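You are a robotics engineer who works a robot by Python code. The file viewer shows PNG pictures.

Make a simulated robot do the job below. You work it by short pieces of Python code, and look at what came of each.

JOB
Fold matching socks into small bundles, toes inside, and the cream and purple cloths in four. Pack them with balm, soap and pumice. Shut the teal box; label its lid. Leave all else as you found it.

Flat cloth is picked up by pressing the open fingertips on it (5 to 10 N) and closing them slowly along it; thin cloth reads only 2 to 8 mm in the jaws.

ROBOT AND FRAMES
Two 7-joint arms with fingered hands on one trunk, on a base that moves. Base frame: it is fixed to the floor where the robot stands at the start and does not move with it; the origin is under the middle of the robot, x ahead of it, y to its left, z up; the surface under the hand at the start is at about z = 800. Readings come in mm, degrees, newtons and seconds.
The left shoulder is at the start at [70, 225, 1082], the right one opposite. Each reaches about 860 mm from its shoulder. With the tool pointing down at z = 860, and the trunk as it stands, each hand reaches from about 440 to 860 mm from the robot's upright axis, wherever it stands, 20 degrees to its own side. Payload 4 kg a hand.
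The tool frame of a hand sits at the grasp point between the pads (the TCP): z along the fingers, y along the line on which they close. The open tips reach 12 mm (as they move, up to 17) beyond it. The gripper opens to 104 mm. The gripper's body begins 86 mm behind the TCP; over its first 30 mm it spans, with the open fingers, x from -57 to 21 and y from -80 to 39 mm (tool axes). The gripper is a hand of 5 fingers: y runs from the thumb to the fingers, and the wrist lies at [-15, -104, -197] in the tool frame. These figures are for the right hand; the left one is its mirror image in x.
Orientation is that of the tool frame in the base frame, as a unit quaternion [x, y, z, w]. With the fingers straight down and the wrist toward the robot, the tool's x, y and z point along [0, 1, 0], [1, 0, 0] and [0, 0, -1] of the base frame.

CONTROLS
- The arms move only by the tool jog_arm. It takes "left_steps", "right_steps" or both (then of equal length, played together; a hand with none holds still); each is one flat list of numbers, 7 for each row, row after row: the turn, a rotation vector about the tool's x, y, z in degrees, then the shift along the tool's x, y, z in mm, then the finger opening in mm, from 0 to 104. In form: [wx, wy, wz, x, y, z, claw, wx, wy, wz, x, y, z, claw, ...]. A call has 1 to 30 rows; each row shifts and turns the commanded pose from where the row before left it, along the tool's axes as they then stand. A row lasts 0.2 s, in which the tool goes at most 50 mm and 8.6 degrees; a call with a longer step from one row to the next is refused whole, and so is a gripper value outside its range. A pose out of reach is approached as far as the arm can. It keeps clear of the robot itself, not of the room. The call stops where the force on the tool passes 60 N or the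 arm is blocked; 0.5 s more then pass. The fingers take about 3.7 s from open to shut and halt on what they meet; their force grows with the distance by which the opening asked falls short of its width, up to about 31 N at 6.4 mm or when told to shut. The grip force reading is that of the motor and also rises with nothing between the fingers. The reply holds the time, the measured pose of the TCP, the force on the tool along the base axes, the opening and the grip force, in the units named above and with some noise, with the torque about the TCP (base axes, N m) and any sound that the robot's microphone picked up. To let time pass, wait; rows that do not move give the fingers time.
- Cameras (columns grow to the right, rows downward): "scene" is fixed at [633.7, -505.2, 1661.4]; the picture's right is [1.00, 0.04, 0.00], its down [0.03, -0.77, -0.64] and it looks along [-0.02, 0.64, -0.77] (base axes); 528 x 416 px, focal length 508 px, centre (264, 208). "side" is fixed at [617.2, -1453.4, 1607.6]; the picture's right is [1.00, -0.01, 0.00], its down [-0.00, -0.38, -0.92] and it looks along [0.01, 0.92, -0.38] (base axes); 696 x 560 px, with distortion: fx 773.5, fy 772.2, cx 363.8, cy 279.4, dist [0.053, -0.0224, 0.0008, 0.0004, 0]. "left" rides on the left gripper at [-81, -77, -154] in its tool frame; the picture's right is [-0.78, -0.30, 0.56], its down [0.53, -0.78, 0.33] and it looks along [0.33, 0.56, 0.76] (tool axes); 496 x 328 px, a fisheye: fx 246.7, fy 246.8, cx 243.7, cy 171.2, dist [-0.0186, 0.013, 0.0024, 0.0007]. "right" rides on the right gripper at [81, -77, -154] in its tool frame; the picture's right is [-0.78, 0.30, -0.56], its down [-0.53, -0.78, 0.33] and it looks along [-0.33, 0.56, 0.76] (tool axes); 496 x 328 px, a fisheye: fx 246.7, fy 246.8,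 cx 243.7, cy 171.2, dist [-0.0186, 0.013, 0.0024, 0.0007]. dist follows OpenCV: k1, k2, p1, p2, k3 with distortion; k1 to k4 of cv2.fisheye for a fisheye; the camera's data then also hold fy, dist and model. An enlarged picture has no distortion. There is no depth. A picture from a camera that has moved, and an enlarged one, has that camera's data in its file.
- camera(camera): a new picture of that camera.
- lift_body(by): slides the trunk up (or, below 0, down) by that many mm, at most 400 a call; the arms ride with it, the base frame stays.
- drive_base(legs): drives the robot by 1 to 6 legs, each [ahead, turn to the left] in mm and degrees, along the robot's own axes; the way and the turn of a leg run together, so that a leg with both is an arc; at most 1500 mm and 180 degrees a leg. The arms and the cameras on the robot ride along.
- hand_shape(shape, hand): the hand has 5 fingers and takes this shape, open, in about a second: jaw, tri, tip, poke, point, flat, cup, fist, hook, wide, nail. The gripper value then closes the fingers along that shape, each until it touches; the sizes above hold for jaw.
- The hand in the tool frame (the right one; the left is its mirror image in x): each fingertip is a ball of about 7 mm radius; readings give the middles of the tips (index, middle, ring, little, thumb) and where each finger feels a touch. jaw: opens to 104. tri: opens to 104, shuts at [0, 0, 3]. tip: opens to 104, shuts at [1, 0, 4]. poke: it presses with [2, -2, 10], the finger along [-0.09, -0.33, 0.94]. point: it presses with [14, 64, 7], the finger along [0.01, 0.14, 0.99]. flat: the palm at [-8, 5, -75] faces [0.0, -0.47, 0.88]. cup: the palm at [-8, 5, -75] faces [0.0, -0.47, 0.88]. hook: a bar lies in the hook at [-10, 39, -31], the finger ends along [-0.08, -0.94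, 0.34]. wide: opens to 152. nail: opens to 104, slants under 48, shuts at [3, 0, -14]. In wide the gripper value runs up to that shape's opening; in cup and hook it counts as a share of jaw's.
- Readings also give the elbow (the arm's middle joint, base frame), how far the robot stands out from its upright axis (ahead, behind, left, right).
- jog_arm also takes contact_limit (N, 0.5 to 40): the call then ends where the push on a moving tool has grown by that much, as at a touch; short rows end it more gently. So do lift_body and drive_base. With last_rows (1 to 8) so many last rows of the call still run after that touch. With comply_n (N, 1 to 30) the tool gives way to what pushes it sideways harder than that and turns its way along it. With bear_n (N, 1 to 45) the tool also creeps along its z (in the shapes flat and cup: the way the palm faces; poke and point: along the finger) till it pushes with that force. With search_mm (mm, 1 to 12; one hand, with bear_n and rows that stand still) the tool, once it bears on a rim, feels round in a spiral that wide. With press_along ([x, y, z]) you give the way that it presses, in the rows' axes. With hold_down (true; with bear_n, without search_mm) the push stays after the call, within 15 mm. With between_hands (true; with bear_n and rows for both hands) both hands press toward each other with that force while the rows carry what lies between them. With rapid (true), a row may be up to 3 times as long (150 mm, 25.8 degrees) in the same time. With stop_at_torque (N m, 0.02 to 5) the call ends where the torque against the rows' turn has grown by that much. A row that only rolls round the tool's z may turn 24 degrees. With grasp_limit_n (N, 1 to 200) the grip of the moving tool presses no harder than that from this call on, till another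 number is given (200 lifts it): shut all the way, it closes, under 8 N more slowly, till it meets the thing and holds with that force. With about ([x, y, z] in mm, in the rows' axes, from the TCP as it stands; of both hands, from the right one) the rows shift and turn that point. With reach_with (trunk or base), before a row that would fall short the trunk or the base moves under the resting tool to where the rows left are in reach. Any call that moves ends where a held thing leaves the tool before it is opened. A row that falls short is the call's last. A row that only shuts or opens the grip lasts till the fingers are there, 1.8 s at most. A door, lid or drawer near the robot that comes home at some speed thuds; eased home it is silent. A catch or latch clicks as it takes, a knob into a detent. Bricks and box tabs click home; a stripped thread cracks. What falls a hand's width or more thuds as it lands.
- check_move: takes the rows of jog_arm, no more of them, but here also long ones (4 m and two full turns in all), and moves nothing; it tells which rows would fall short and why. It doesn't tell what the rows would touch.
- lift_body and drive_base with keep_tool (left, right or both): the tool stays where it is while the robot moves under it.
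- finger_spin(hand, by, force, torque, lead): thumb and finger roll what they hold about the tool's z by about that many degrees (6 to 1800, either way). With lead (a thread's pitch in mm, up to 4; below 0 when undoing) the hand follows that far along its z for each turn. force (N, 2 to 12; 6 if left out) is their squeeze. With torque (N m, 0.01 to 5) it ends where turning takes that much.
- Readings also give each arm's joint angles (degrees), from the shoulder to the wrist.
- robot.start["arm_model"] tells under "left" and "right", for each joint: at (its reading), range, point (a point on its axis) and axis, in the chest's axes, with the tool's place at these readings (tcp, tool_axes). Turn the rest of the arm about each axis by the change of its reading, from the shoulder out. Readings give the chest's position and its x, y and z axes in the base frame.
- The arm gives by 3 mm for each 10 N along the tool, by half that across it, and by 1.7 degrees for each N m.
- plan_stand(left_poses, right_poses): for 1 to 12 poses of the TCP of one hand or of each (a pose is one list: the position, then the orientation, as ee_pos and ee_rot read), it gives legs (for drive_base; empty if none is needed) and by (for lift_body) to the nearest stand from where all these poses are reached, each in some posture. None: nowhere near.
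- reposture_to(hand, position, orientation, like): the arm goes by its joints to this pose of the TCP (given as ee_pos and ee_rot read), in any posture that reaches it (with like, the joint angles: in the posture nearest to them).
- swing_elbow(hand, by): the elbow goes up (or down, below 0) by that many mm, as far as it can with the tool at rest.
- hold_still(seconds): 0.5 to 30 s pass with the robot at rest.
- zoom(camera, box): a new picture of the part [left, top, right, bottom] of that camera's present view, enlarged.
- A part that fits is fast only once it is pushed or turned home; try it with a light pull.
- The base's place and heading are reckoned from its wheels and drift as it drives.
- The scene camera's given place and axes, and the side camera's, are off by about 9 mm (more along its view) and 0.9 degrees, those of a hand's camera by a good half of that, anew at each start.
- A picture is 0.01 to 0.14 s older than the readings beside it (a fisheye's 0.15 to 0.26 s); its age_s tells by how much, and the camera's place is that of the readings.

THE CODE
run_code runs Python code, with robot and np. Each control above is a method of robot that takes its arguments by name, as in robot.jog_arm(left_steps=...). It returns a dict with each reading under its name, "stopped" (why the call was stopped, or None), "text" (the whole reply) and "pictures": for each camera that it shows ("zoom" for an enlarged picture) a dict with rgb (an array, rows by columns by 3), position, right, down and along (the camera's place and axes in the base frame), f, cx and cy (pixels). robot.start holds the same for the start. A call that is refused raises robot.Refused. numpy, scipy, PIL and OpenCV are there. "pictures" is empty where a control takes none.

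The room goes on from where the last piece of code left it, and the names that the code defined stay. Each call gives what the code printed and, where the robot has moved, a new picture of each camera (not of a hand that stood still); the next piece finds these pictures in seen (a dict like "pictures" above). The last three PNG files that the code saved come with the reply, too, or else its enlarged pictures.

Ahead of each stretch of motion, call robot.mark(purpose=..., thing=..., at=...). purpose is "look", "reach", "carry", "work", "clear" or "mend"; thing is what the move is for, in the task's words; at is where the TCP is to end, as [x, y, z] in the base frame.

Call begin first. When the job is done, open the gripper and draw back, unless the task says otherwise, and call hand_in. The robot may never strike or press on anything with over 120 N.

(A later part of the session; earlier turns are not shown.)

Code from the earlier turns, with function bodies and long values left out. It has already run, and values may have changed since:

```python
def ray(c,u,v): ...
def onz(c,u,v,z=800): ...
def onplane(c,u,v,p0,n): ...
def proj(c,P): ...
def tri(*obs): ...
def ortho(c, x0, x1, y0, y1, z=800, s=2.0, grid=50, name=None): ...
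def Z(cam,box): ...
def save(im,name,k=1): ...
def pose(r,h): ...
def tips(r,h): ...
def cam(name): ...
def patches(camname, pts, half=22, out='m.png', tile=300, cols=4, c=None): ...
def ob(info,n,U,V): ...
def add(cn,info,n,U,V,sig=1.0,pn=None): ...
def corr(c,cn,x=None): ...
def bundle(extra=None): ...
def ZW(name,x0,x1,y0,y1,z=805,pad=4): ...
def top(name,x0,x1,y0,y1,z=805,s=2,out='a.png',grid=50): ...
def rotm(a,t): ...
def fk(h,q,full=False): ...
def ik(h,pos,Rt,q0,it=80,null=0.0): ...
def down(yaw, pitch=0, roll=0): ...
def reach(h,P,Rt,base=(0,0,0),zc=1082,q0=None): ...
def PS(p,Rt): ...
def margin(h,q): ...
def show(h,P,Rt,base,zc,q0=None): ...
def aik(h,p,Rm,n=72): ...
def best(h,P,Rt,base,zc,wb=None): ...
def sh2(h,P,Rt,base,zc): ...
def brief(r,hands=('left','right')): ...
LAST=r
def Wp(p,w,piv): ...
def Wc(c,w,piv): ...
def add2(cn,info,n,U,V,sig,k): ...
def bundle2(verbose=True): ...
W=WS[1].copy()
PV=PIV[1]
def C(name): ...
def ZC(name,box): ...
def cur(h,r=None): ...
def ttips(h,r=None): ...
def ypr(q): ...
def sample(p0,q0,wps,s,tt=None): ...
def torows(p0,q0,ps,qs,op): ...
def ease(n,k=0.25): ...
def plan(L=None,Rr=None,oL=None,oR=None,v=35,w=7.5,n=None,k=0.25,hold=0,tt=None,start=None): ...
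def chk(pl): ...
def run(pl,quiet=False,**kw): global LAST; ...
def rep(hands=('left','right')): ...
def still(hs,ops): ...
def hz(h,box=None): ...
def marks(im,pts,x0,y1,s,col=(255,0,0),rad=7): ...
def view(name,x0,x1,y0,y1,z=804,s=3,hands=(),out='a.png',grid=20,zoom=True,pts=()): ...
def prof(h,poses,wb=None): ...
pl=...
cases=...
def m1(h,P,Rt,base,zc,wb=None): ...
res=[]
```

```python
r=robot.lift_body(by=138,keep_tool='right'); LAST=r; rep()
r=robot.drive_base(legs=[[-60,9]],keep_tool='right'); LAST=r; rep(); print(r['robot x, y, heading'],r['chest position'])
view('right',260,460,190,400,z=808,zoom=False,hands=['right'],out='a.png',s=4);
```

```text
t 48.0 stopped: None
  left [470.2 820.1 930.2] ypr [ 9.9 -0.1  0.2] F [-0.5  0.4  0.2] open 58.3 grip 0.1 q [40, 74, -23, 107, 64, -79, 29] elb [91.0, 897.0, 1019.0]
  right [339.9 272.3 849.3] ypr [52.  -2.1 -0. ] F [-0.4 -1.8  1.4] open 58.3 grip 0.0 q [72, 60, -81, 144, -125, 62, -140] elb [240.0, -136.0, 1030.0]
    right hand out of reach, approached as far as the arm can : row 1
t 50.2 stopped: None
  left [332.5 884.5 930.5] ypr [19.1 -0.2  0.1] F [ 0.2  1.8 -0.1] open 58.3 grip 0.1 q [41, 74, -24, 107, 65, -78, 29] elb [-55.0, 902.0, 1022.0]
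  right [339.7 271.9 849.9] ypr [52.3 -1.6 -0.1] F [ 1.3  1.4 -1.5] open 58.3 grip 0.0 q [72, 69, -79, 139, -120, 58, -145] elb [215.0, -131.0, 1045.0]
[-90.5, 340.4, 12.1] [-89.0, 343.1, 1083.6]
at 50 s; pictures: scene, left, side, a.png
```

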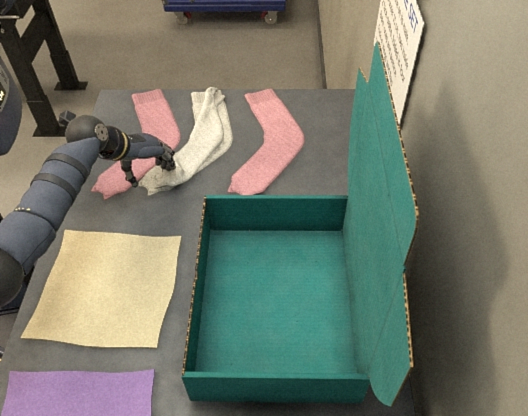

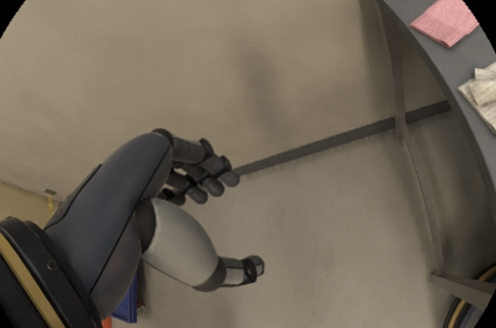

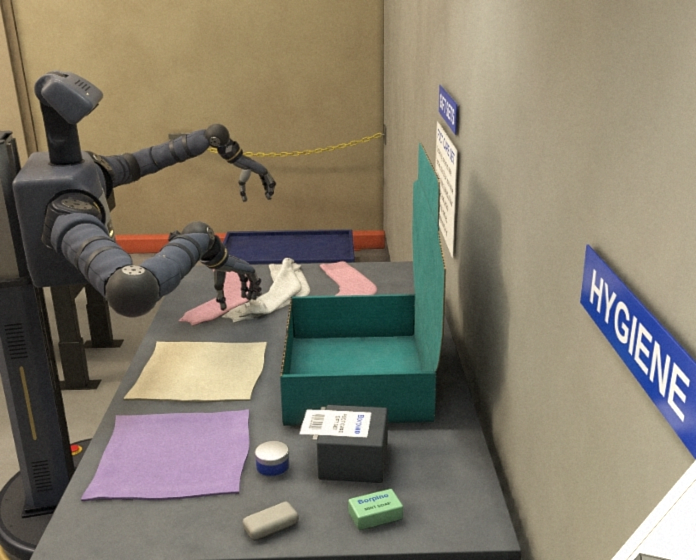

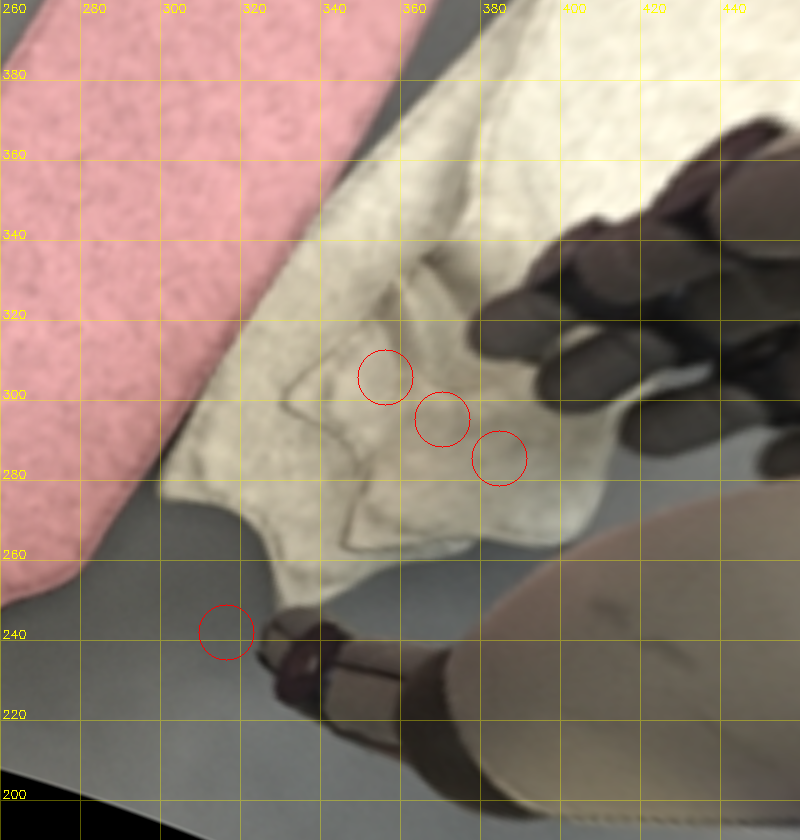

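```python
r=robot.lift_body(by=136,keep_tool='right'); LAST=r; rep(['right']); print(r['chest position'])
def pinch(h,o,bear=9,lim=14,step=4,pre=5):
    hs=[h] if isinstance(h,str) else h
    return run(still(hs,[o]*pre+list(np.arange(o-step,0,-step))+[0,0]),bear_n=bear,grasp_limit_n=lim)
if r['chest position'][2]>1200:
    run(plan(Rr=[([339,290,838],down(52,-2.5)),([339,290,815],down(52,-2.5))],oR=70,v=8),quiet=True)
    print(ttips('right'))
    pinch('right',70)
    print(LAST['right_fingertips'])
    save(hz('right',[100,80,330,320]),'a.png',2); save(ZW('side',250,480,200,400,830),'b.png',1.3)
```

```text
t 52.7 stopped: None
  right [339.8 271.8 849.3] ypr [52.2 -1.5 -0.1] F [ 0.6 -1.  -1.9] open 58.3 grip 0.0 q [54, 65, -88, 129, -146, 44, -139] elb [212.0, -119.1, 1126.0]
[-88.7, 343.3, 1220.0]
[[360.4 327.2 813.2]
 [374.5 317.  812.7]
 [388.2 306.6 816.6]
 [400.3 297.5 830.1]
 [313.9 257.3 810.9]]
t 62.0 stopped: None
  right [339.8 292.1 812.9] ypr [52.1 -3.2  0. ] F [ 1.2 -0.2  9.4] open 13.7 grip 14.2 q [48, 59, -87, 124, -155, 42, -135] elb [218.0, -102.0, 1097.0]
    left_mean force : [-0.14, 0.6, -0.44]
    right_mean force : [0.72, -0.84, 8.16]
    right joints allow a turn about the tool's z of : [10.0, -20.0]
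[[5.8, 13.2, 3.1], [-10.3, 13.1, 2.7], [-27.1, 8.6, -0.4], [-42.0, 11.7, -11.9], [0.9, -5.6, 0.2]]
at 62 s; pictures: scene, right, left, side, a.png, b.png
```

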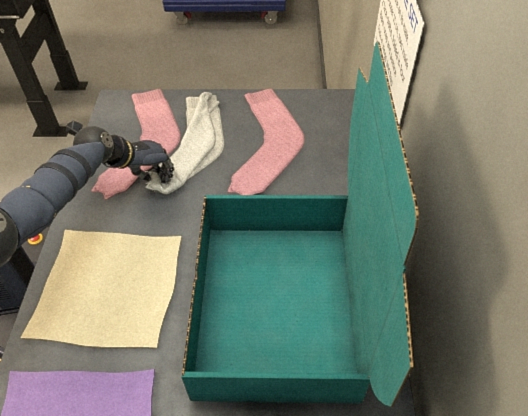

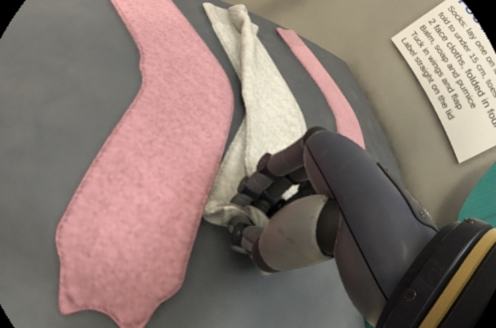

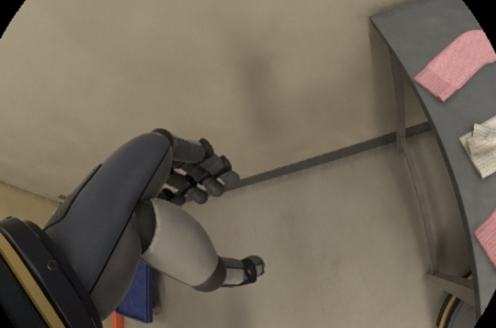

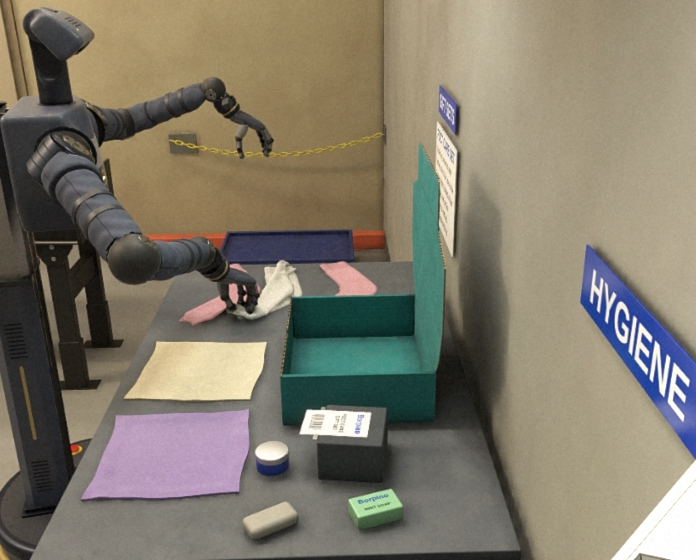

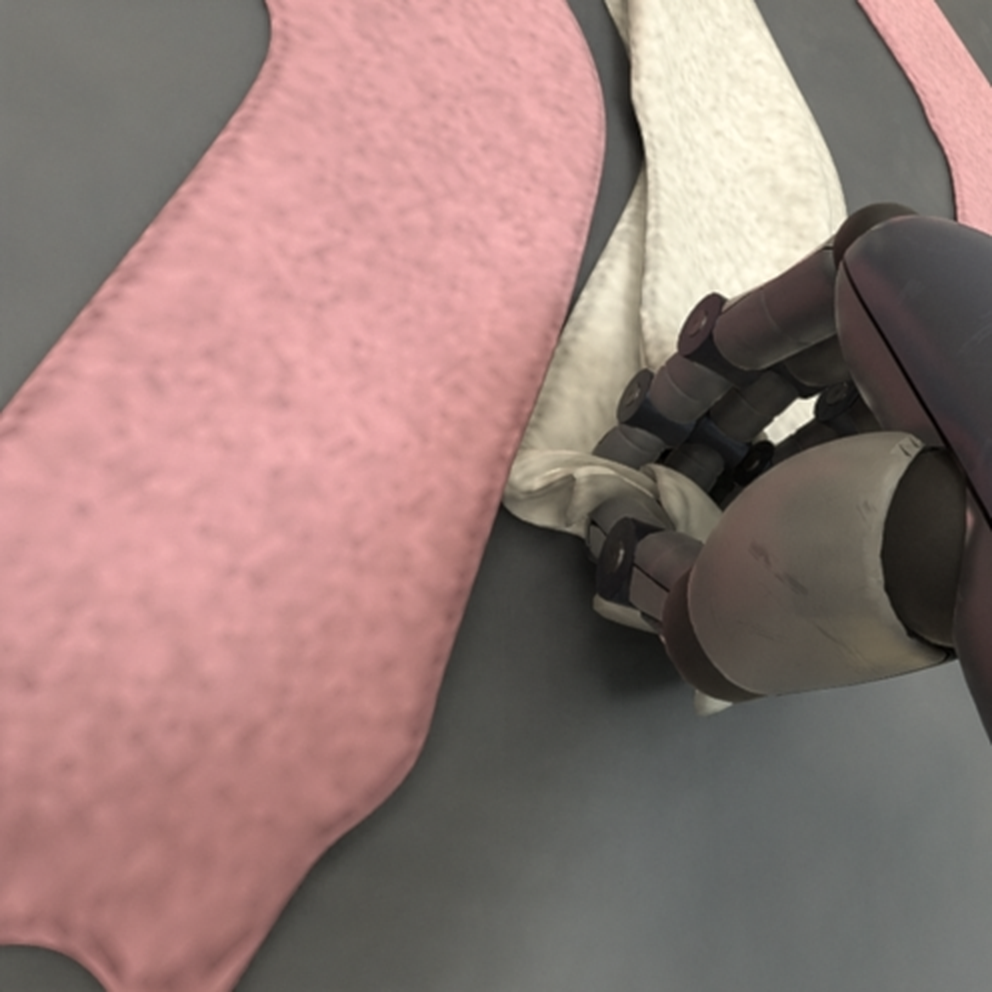

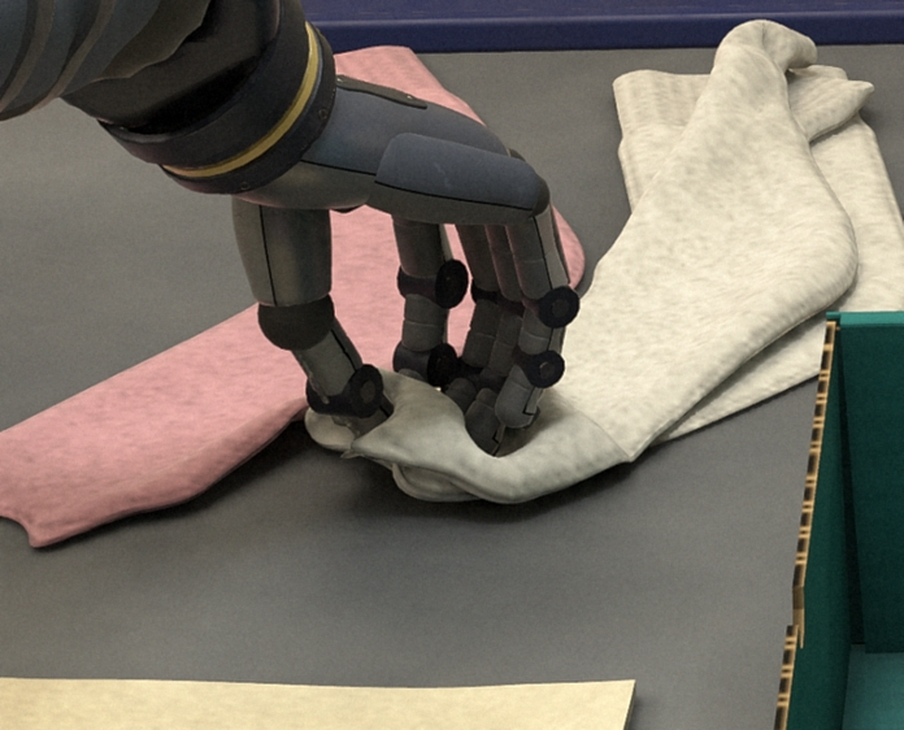

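```python
view('scene',260,560,200,660,z=808,out='c.png',s=2)
robot.mark(purpose='work',thing='white socks, toe fold',at=[428,515,845])
pl=plan(Rr=[([358,300,845],down(54,0)),([392,345,900],down(62,5)),([420,405,920],down(72,10))],v=18)
chk(pl); run(pl)
save(ZW('scene',300,560,250,640,860),'a.png',1.8); save(ZW('side',300,560,250,640,860),'b.png',1.4)
```

```text
14 rows: every row is in reach
right fingertips at the last pose, as now bent (base frame): [[419.0, 412.0, 908.0], [436.0, 407.0, 908.0], [450.0, 399.0, 911.0], [465.0, 398.0, 923.0], [419.0, 395.0, 914.0]]
t 65.4 stopped: None
  right [420.2 404.  913.2] ypr [72.  10.6  0.1] F [-0.6 -0.9 -0.5] open 10.1 grip 13.8 q [75, 34, -87, 100, -106, 61, -173] elb [331.0, 32.0, 1148.0]
    right joints allow a turn about the tool's z of : [350.0, 0.0]
at 65 s; pictures: scene, right, side, c.png, a.png, b.png
```

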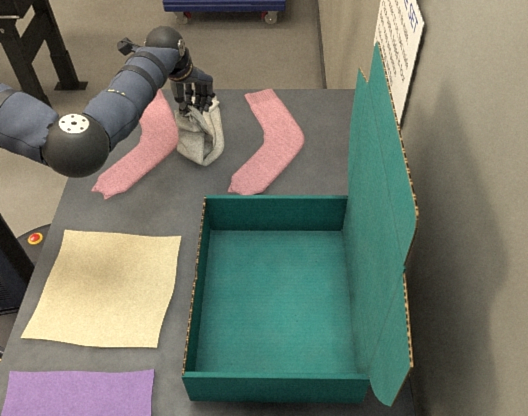

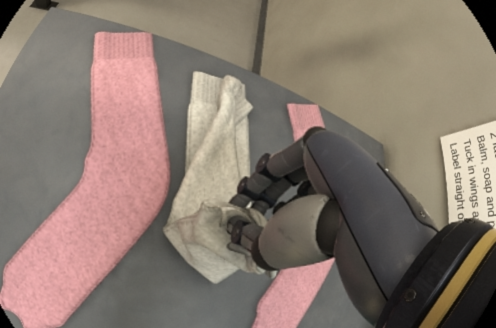

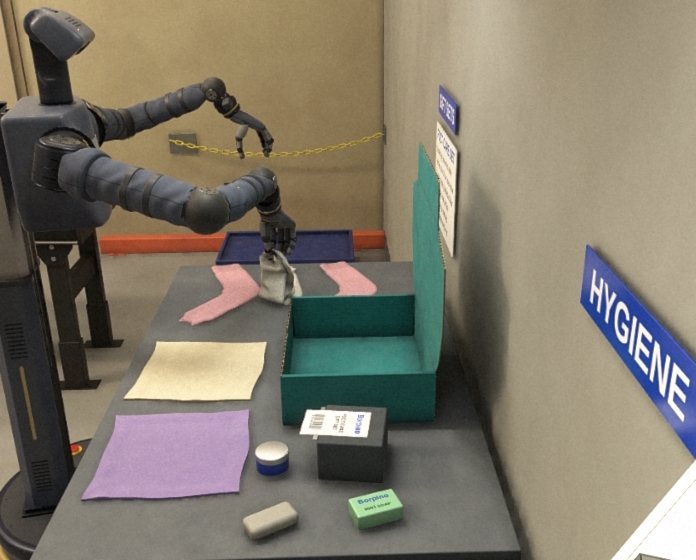

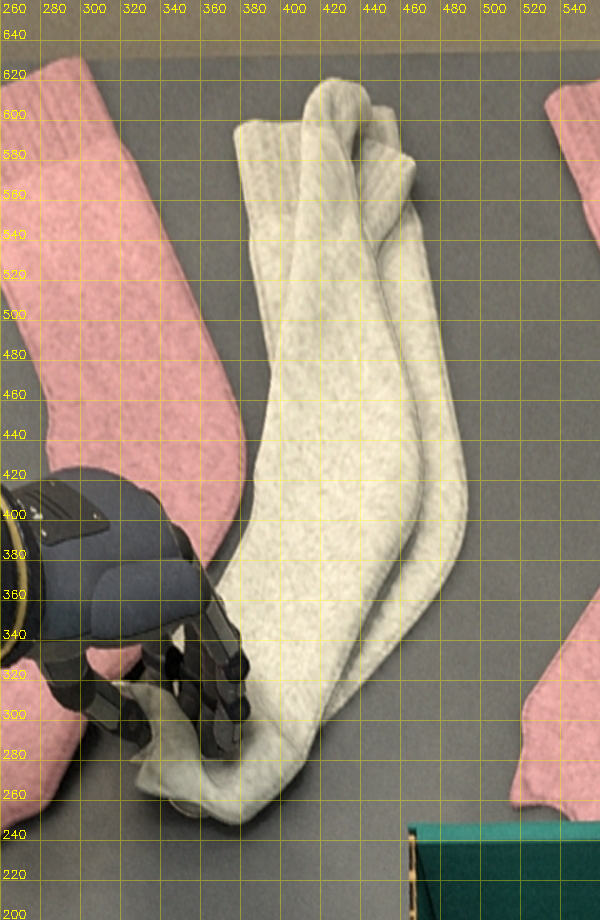

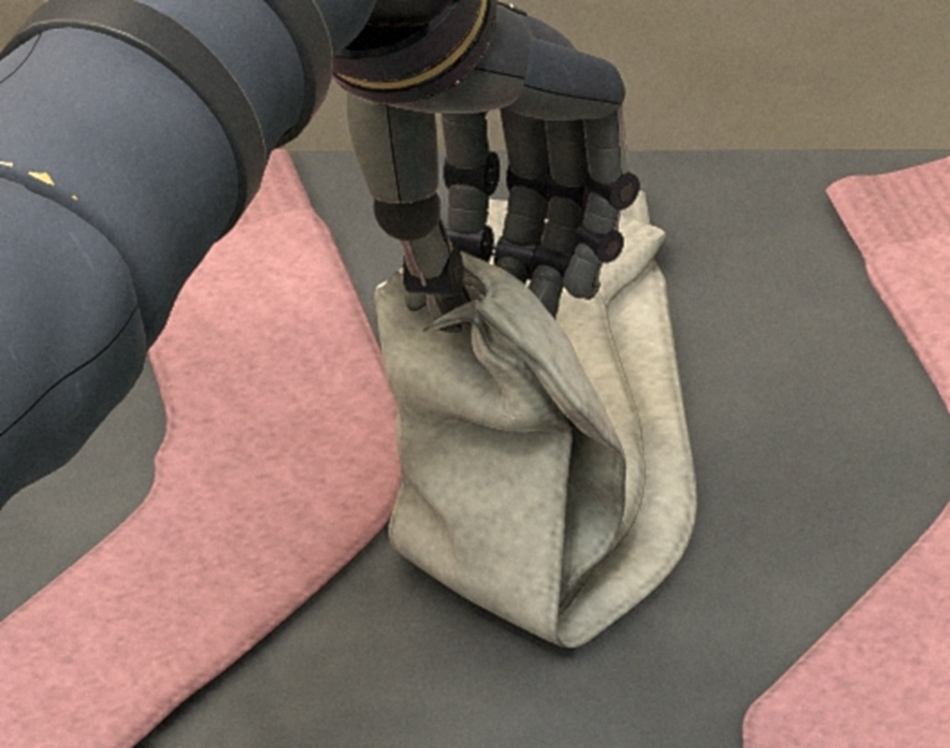

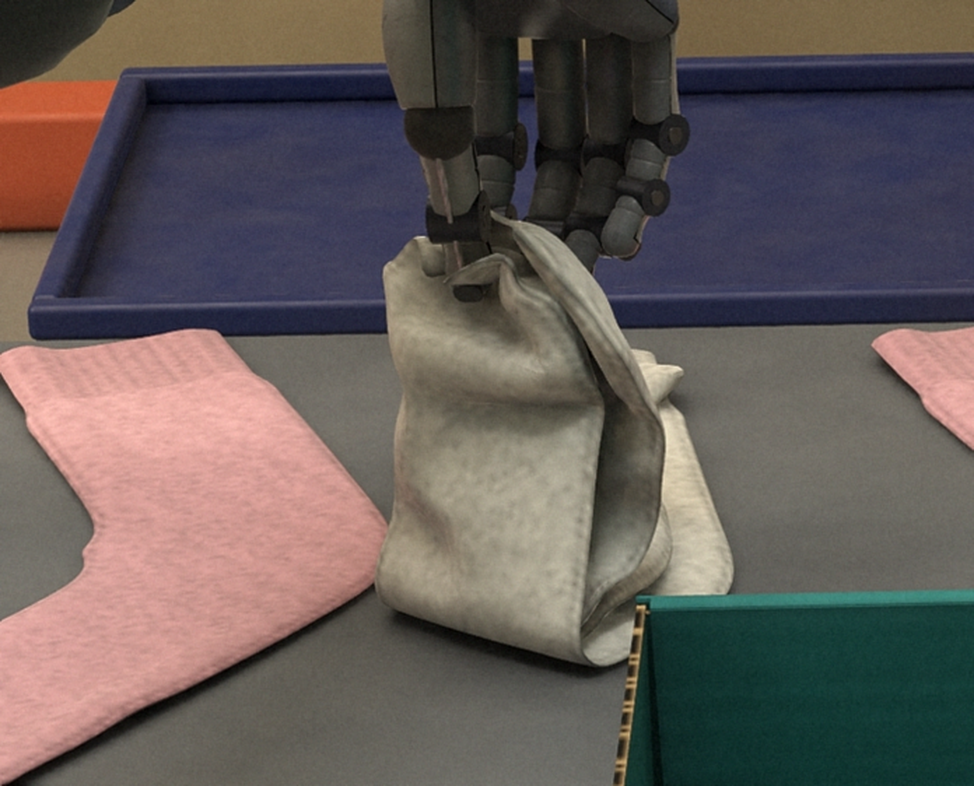

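```python
for yaw,pit in [(85,25),(80,20),(72,20),(72,10),(65,20),(60,20)]:
    pl=plan(Rr=[([430,470,895],down((72+yaw)/2,(10+pit)/2)),([432,525,842],down(yaw,pit))],v=15)
    print(yaw,pit,end=' '); print(robot.check_move(right_steps=pl['right'])['text'].split('right fingertips')[0])
```

```text
85 25 right hand would fall short: row 4, 5, 6, 7, 8, 9, 10, 11, 13 (row 4: joint 7 at its end (1 is at the shoulder); short by 13.0 mm and 2.0 degrees; another posture of the arm reaches the last pose; with reach_with the robot looks for a place from which the rows are in reach)

80 20 right hand would fall short: row 5, 6, 7, 8, 9, 10, 11, 12 (row 5: joint 7 at its end (1 is at the shoulder); short by 11.0 mm and 1.0 degrees; another posture of the arm reaches the last pose; with reach_with the robot looks for a place from which the rows are in reach)

72 20 right hand would fall short: row 10, 11, 12 (row 10: joint 7 at its end (1 is at the shoulder); short by 5.0 mm and 0.0 degrees; another posture of the arm reaches the last pose; with reach_with the robot looks for a place from which the rows are in reach)

72 10 every row is in reach

65 20 every row is in reach

60 20 every row is in reach
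at 65 s; pictures: scene, side
```

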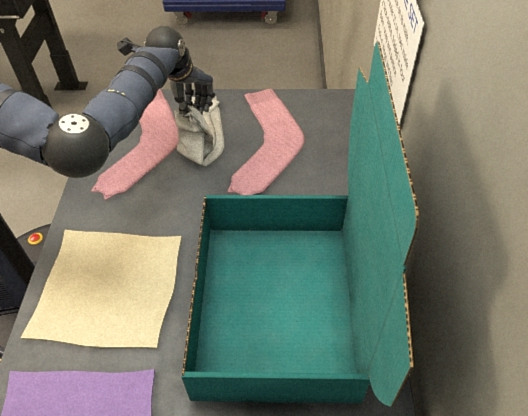

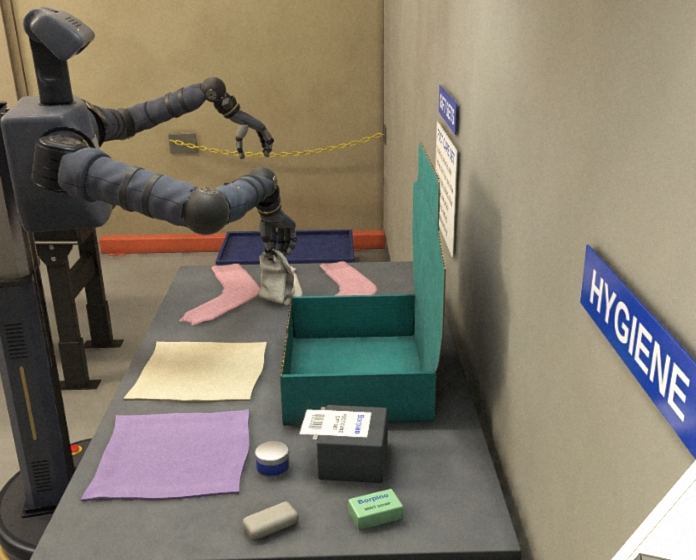

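```python
run(plan(Rr=[([426,470,893],down(72,11)),([426,520,845],down(72,12))],v=14))
save(ZW('scene',300,560,300,640,830),'a.png',1.8); save(ZW('side',300,560,300,640,830),'b.png',1.4)
view('right',320,540,300,650,z=815,zoom=False,hands=['right'],out='c.png',s=2.5);
```

```text
t 68.5 stopped: None
  right [426.2 520.  845.3] ypr [72.  11.9  0. ] F [-0.6  0.1  1.3] open 10.1 grip 14.2 q [72, 11, -92, 76, -109, 56, -172] elb [340.0, 158.0, 1117.0]
    right joints allow a turn about the tool's z of : [110.0, 0.0]
at 68 s; pictures: scene, right, side, a.png, b.png, c.png
```

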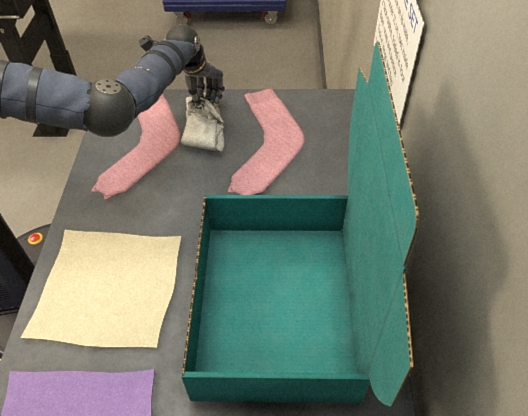

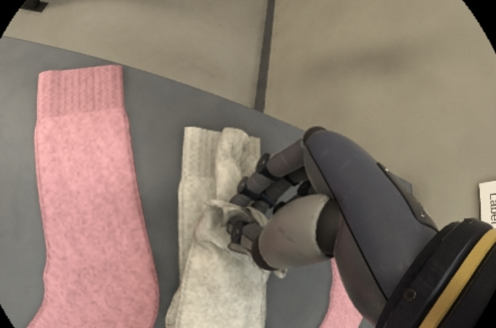

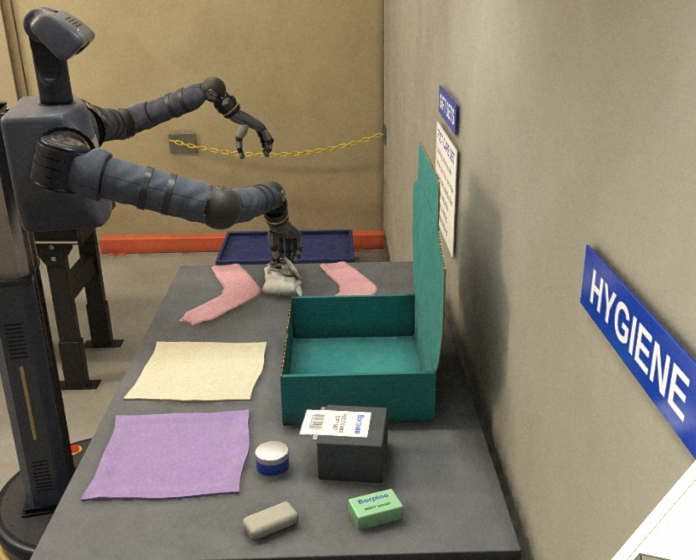

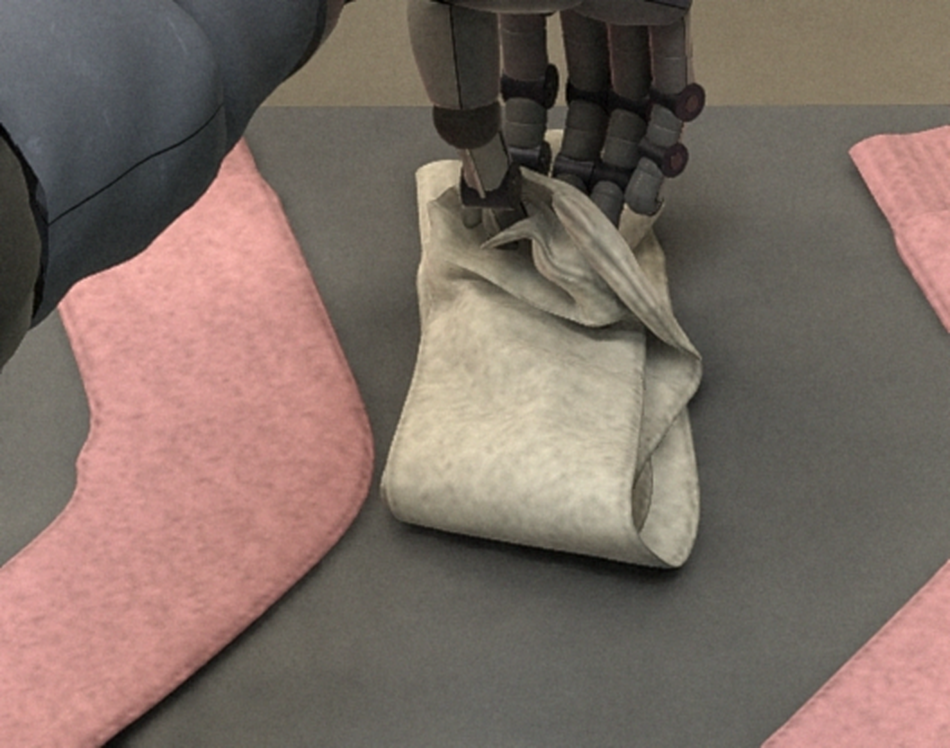

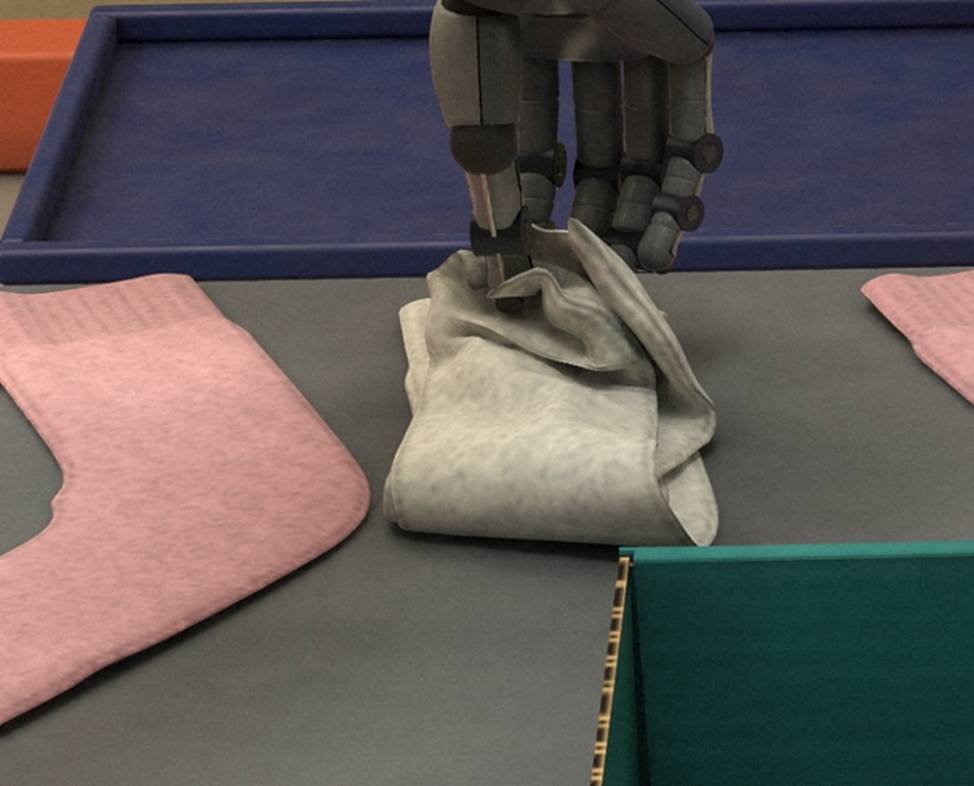

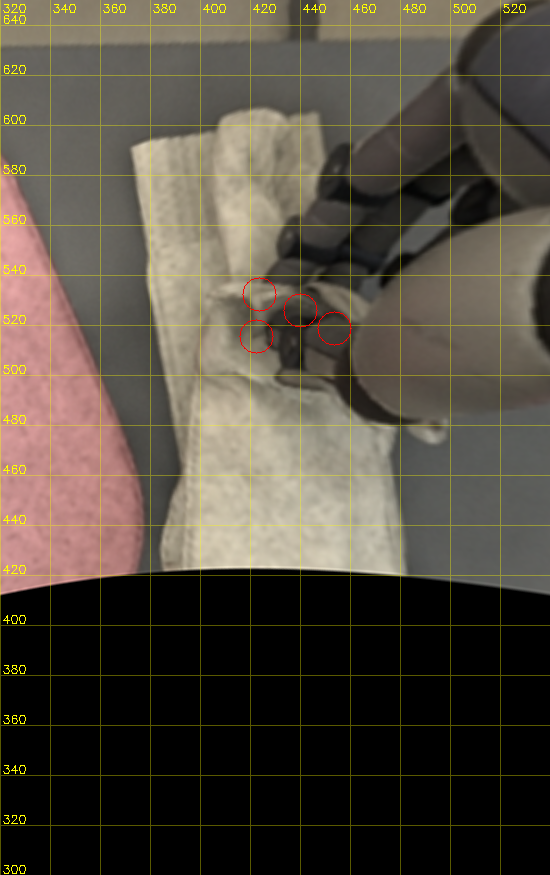

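```python
run(plan(Rr=[([424,530,834],down(72,12))],v=8),quiet=True)
robot.mark(purpose='clear',thing='white socks',at=[425,535,890])
run(plan(Rr=[([424,533,836],down(72,12))],oR=[40],n=6,k=0),quiet=True)
pl=plan(Rr=[([425,535,885],down(72,8)),([432,470,905],down(74,3)),([436,420,880],down(78,-3))],oR=72,v=25)
chk(pl); robot.mark(purpose='reach',thing='white socks, creased end',at=[436,420,815]); run(pl)
save(ZW('scene',300,560,300,640,830),'a.png',1.8); save(ZW('side',300,560,300,640,830),'b.png',1.4)
view('right',320,540,300,650,z=815,zoom=False,hands=['right'],out='c.png',s=2.5);
```

```text
11 rows: right hand would fall short: row 9, 10, 11 (row 9: joint 7 at its end (1 is at the shoulder); short by 12.0 mm and 2.0 degrees; another posture of the arm reaches the last pose; with reach_with the robot looks for a place from which the rows are in reach)
right fingertips at the last pose, as now bent (base frame): [[437.0, 442.0, 879.0], [453.0, 438.0, 879.0], [470.0, 435.0, 883.0], [485.0, 433.0, 895.0], [431.0, 387.0, 877.0]]
t 73.9 stopped: None
  right [433.8 447.5 900.2] ypr [75.6  0.5  0.1] F [-0.4  0.7 -1.8] open 70.6 grip 0.1 q [97, 25, -122, 95, -90, 24, -173] elb [350.0, 77.0, 1249.0]
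    right hand out of reach, approached as far as the arm can : row 9 (row 9: joint 7 at its end (1 is at the shoulder); short by 12.0 mm and 2.0 degrees)
    right joints allow a turn about the tool's z of : [0.0, 0.0]
at 74 s; pictures: scene, right, side, a.png, b.png, c.png
```

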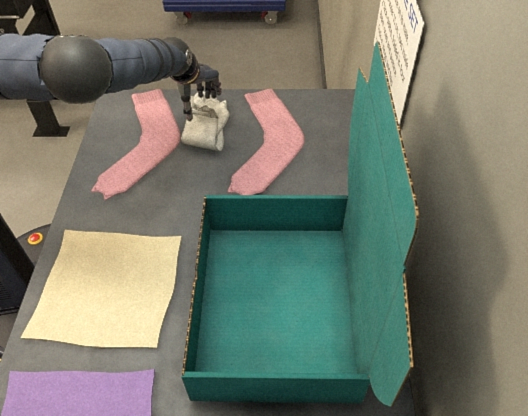

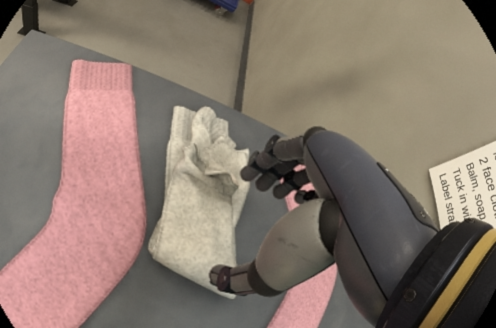

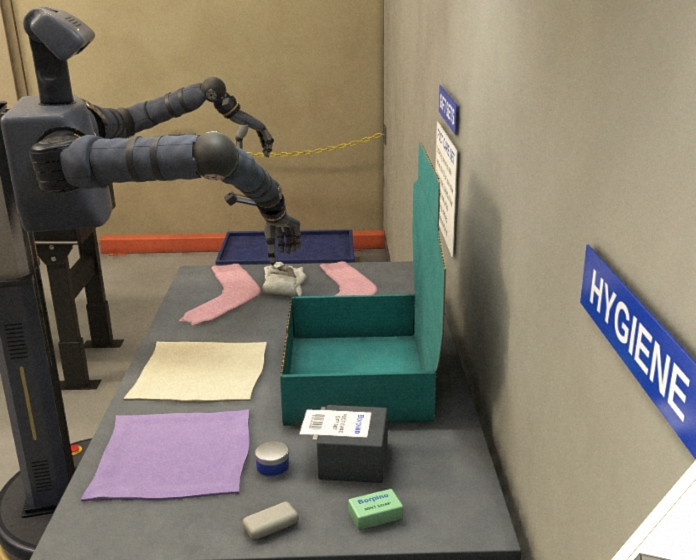

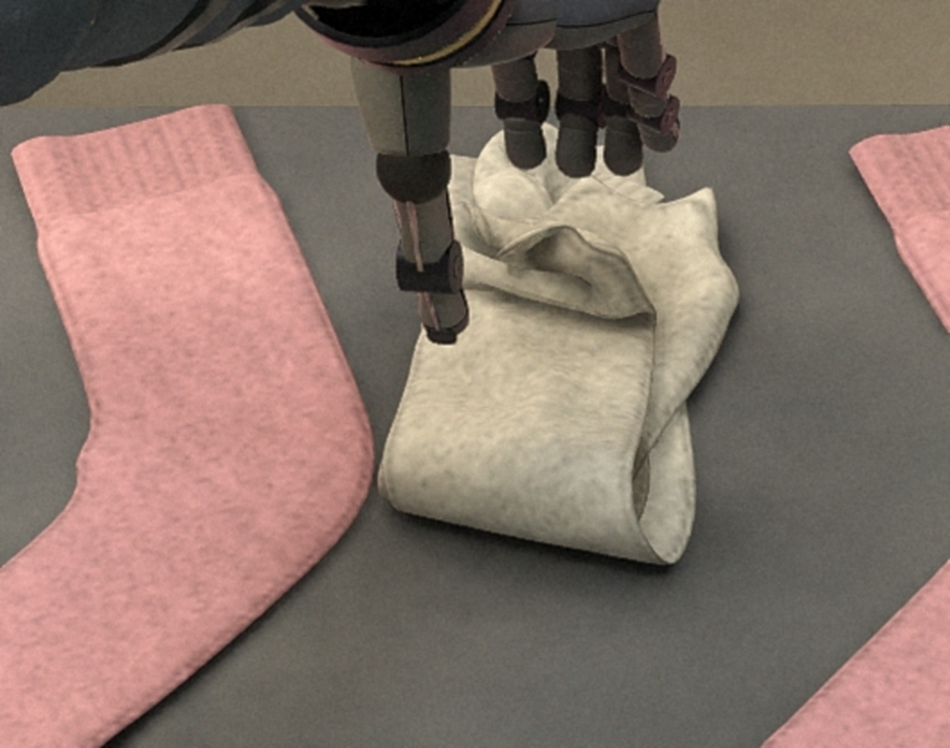

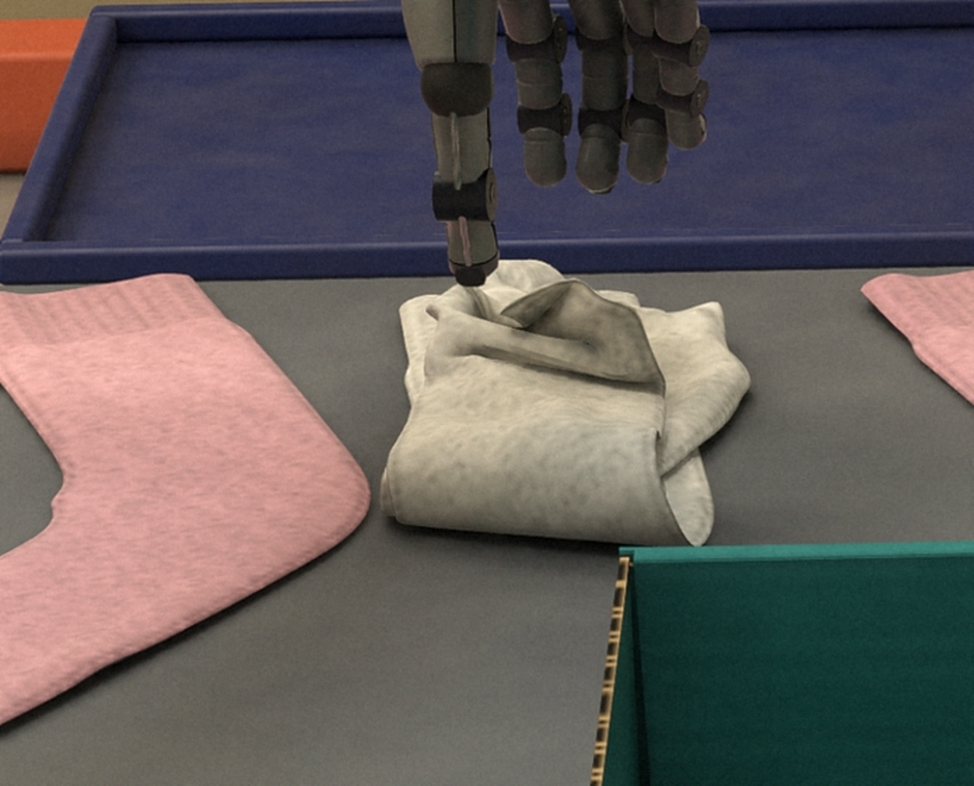

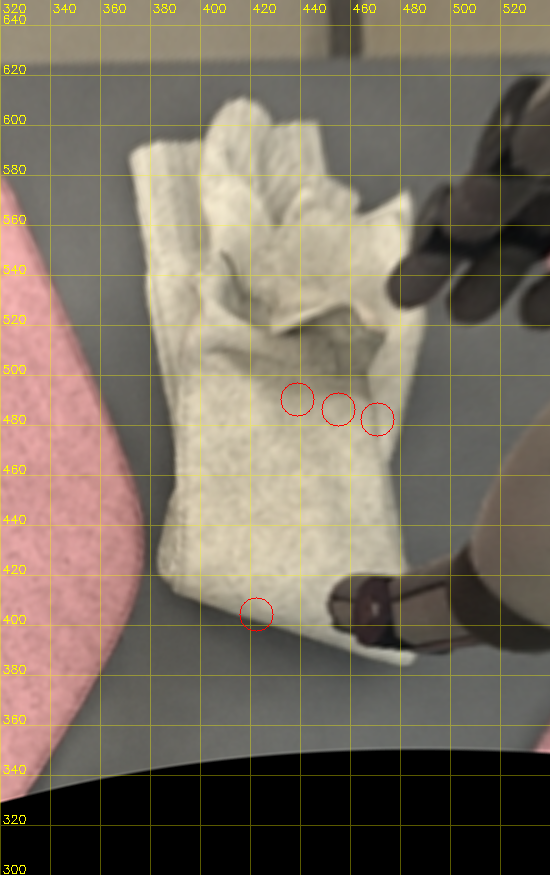

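```python
za=ZW('scene',300,560,300,640,830); zb=ZW('side',300,560,300,640,830)
for n,a,b in [('toe tip',(709,188),(715,303)),('toe shoulder',(739,293),(751,378)),('crest',(565,227),(575,280)),('horn2',(497,252),(503,315)),('loop outer low',(676,564),(699,545)),('loop inner',(379,487),(382,495)),('cuff ridge',(530,126),(520,261))]:
    print(n,tri((za,a[0]/1.8,a[1]/1.8),(zb,b[0]/1.4,b[1]/1.4)))
save(ZC('right',[130,90,290,300]),'a.png',2)
save(ZC('left',[400,60,496,260]),'b.png',2)
def go(pl,**kw):
    n=len(next(iter(pl.values())))//7
    t=robot.check_move(**{h+'_steps':x[:210] for h,x in pl.items()})['text']
    if 'short' in t or 'every row is in reach' not in t:
        print(t.split('fingertips at the last')[0]); raise Exception('not in reach')
    return run(pl,**kw)
```

```text
toe tip (array([484.4, 577.6, 813.7]), [0.1, 0.1])
toe shoulder (array([498.4, 529.7, 805.7]), [0.2, 0.2])
crest (array([443.6, 511.6, 848.3]), [0.2, 0.2])
horn2 (array([419.2, 513.3, 835.8]), [0.5, 0.5])
loop outer low (array([488.6, 393.1, 805.3]), [0.3, 0.3])
loop inner (array([387.9, 421. , 811.8]), [0.2, 0.2])
cuff ridge (array([417.3, 605.4, 819.1]), [0.3, 0.3])
at 74 s; pictures: a.png, b.png
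```

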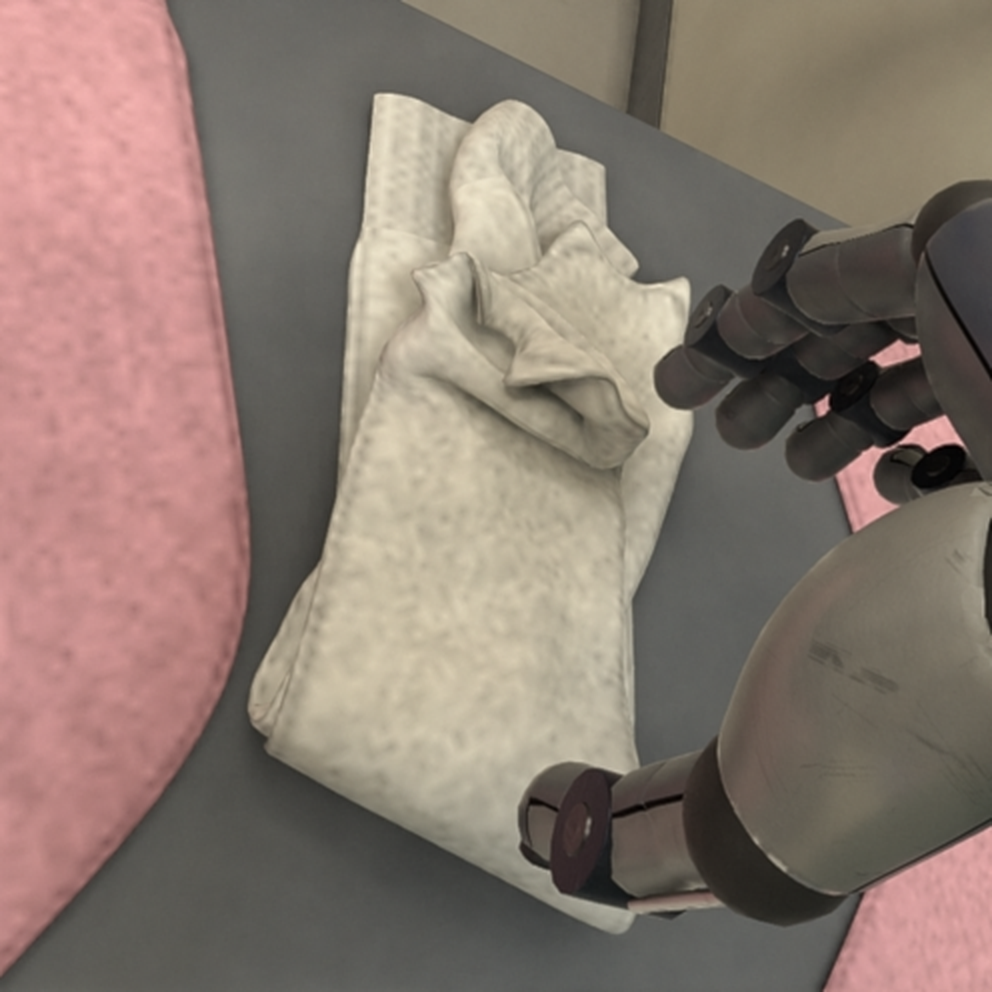

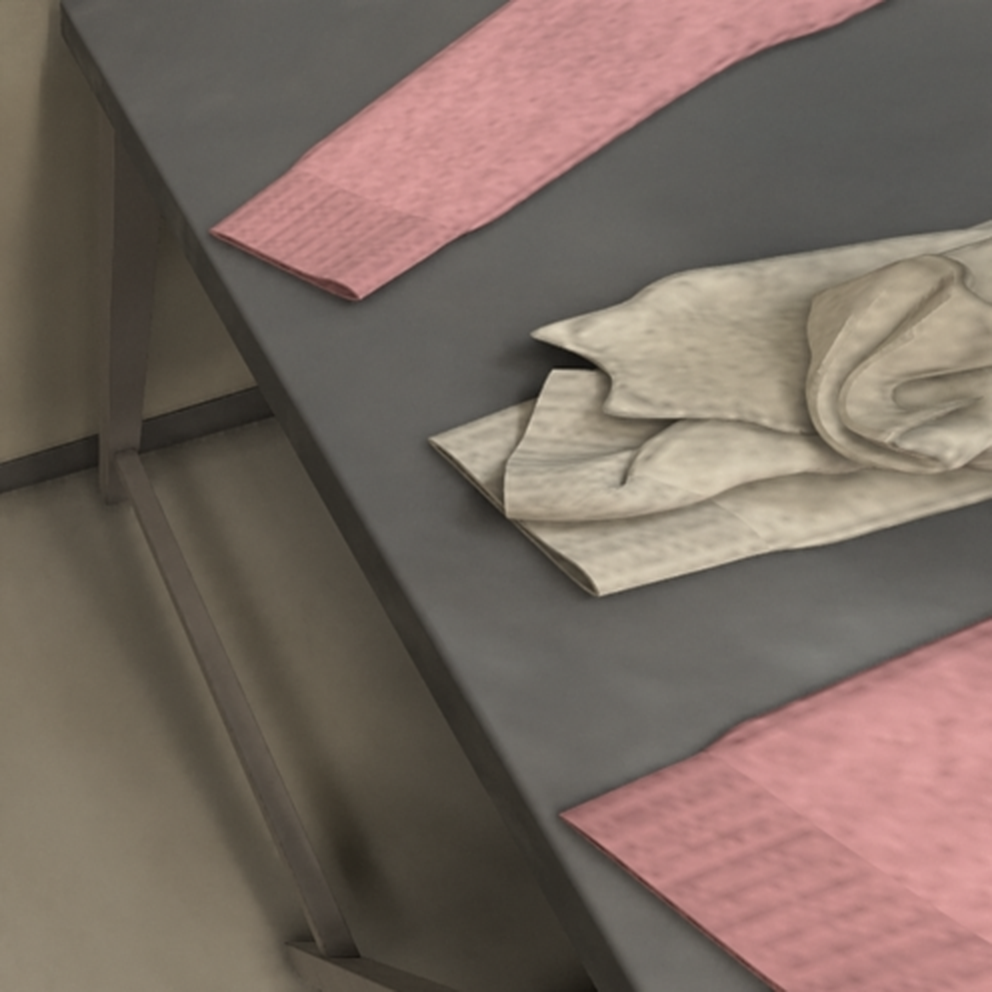

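```python
robot.mark(purpose='work',thing='white socks, tuck in the toe',at=[424,546,814])
go(plan(Rr=[([438,520,890],down(45,0)),([443,555,860],down(25,0)),([443,555,815],down(25,0))],oR=104,v=20),quiet=True)
run(still(['right'],[104]*3),bear_n=3,quiet=True); rep(['right']); print(ttips('right'))
rows=[]
for i in range(1,10): rows+=[0,0,0,0,-2.5,0,104-5*i]
run({'right':rows+[0,0,0,0,0,0,59]})
save(ZC('right',[130,90,330,328]),'a.png',2)
save(ZC('left',[400,60,496,260]),'b.png',2)
```

```text
t 77.8 stopped: None
  right [442.6 555.1 814. ] ypr [24.9 -0.2 -0.1] F [-0.1  0.5  2.4] open 97.9 grip 0.0 q [80, 1, -116, 76, -137, 55, -90] elb [340.0, 217.0, 1155.0]
    left_mean force : [-0.14, -0.41, -0.47]
    right_mean force : [-0.14, 0.56, 2.47]
    right joints allow a turn about the tool's z of : [60.0, -40.0]
[[492.2 583.9 811.6]
 [501.2 570.2 811.3]
 [507.9 555.1 813.8]
 [509.4 539.8 831.7]
 [388.5 530.3 811.9]]
t 80.3 stopped: None
  right [422.3 545.7 813.6] ypr [25.  -0.2 -0.1] F [ 1.8  0.7 -1.3] open 54.4 grip 0.0 q [80, 2, -116, 82, -140, 57, -87] elb [342.1, 209.0, 1156.0]
    right joints allow a turn about the tool's z of : [70.0, -40.0]
at 80 s; pictures: scene, right, side, a.png, b.png
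```

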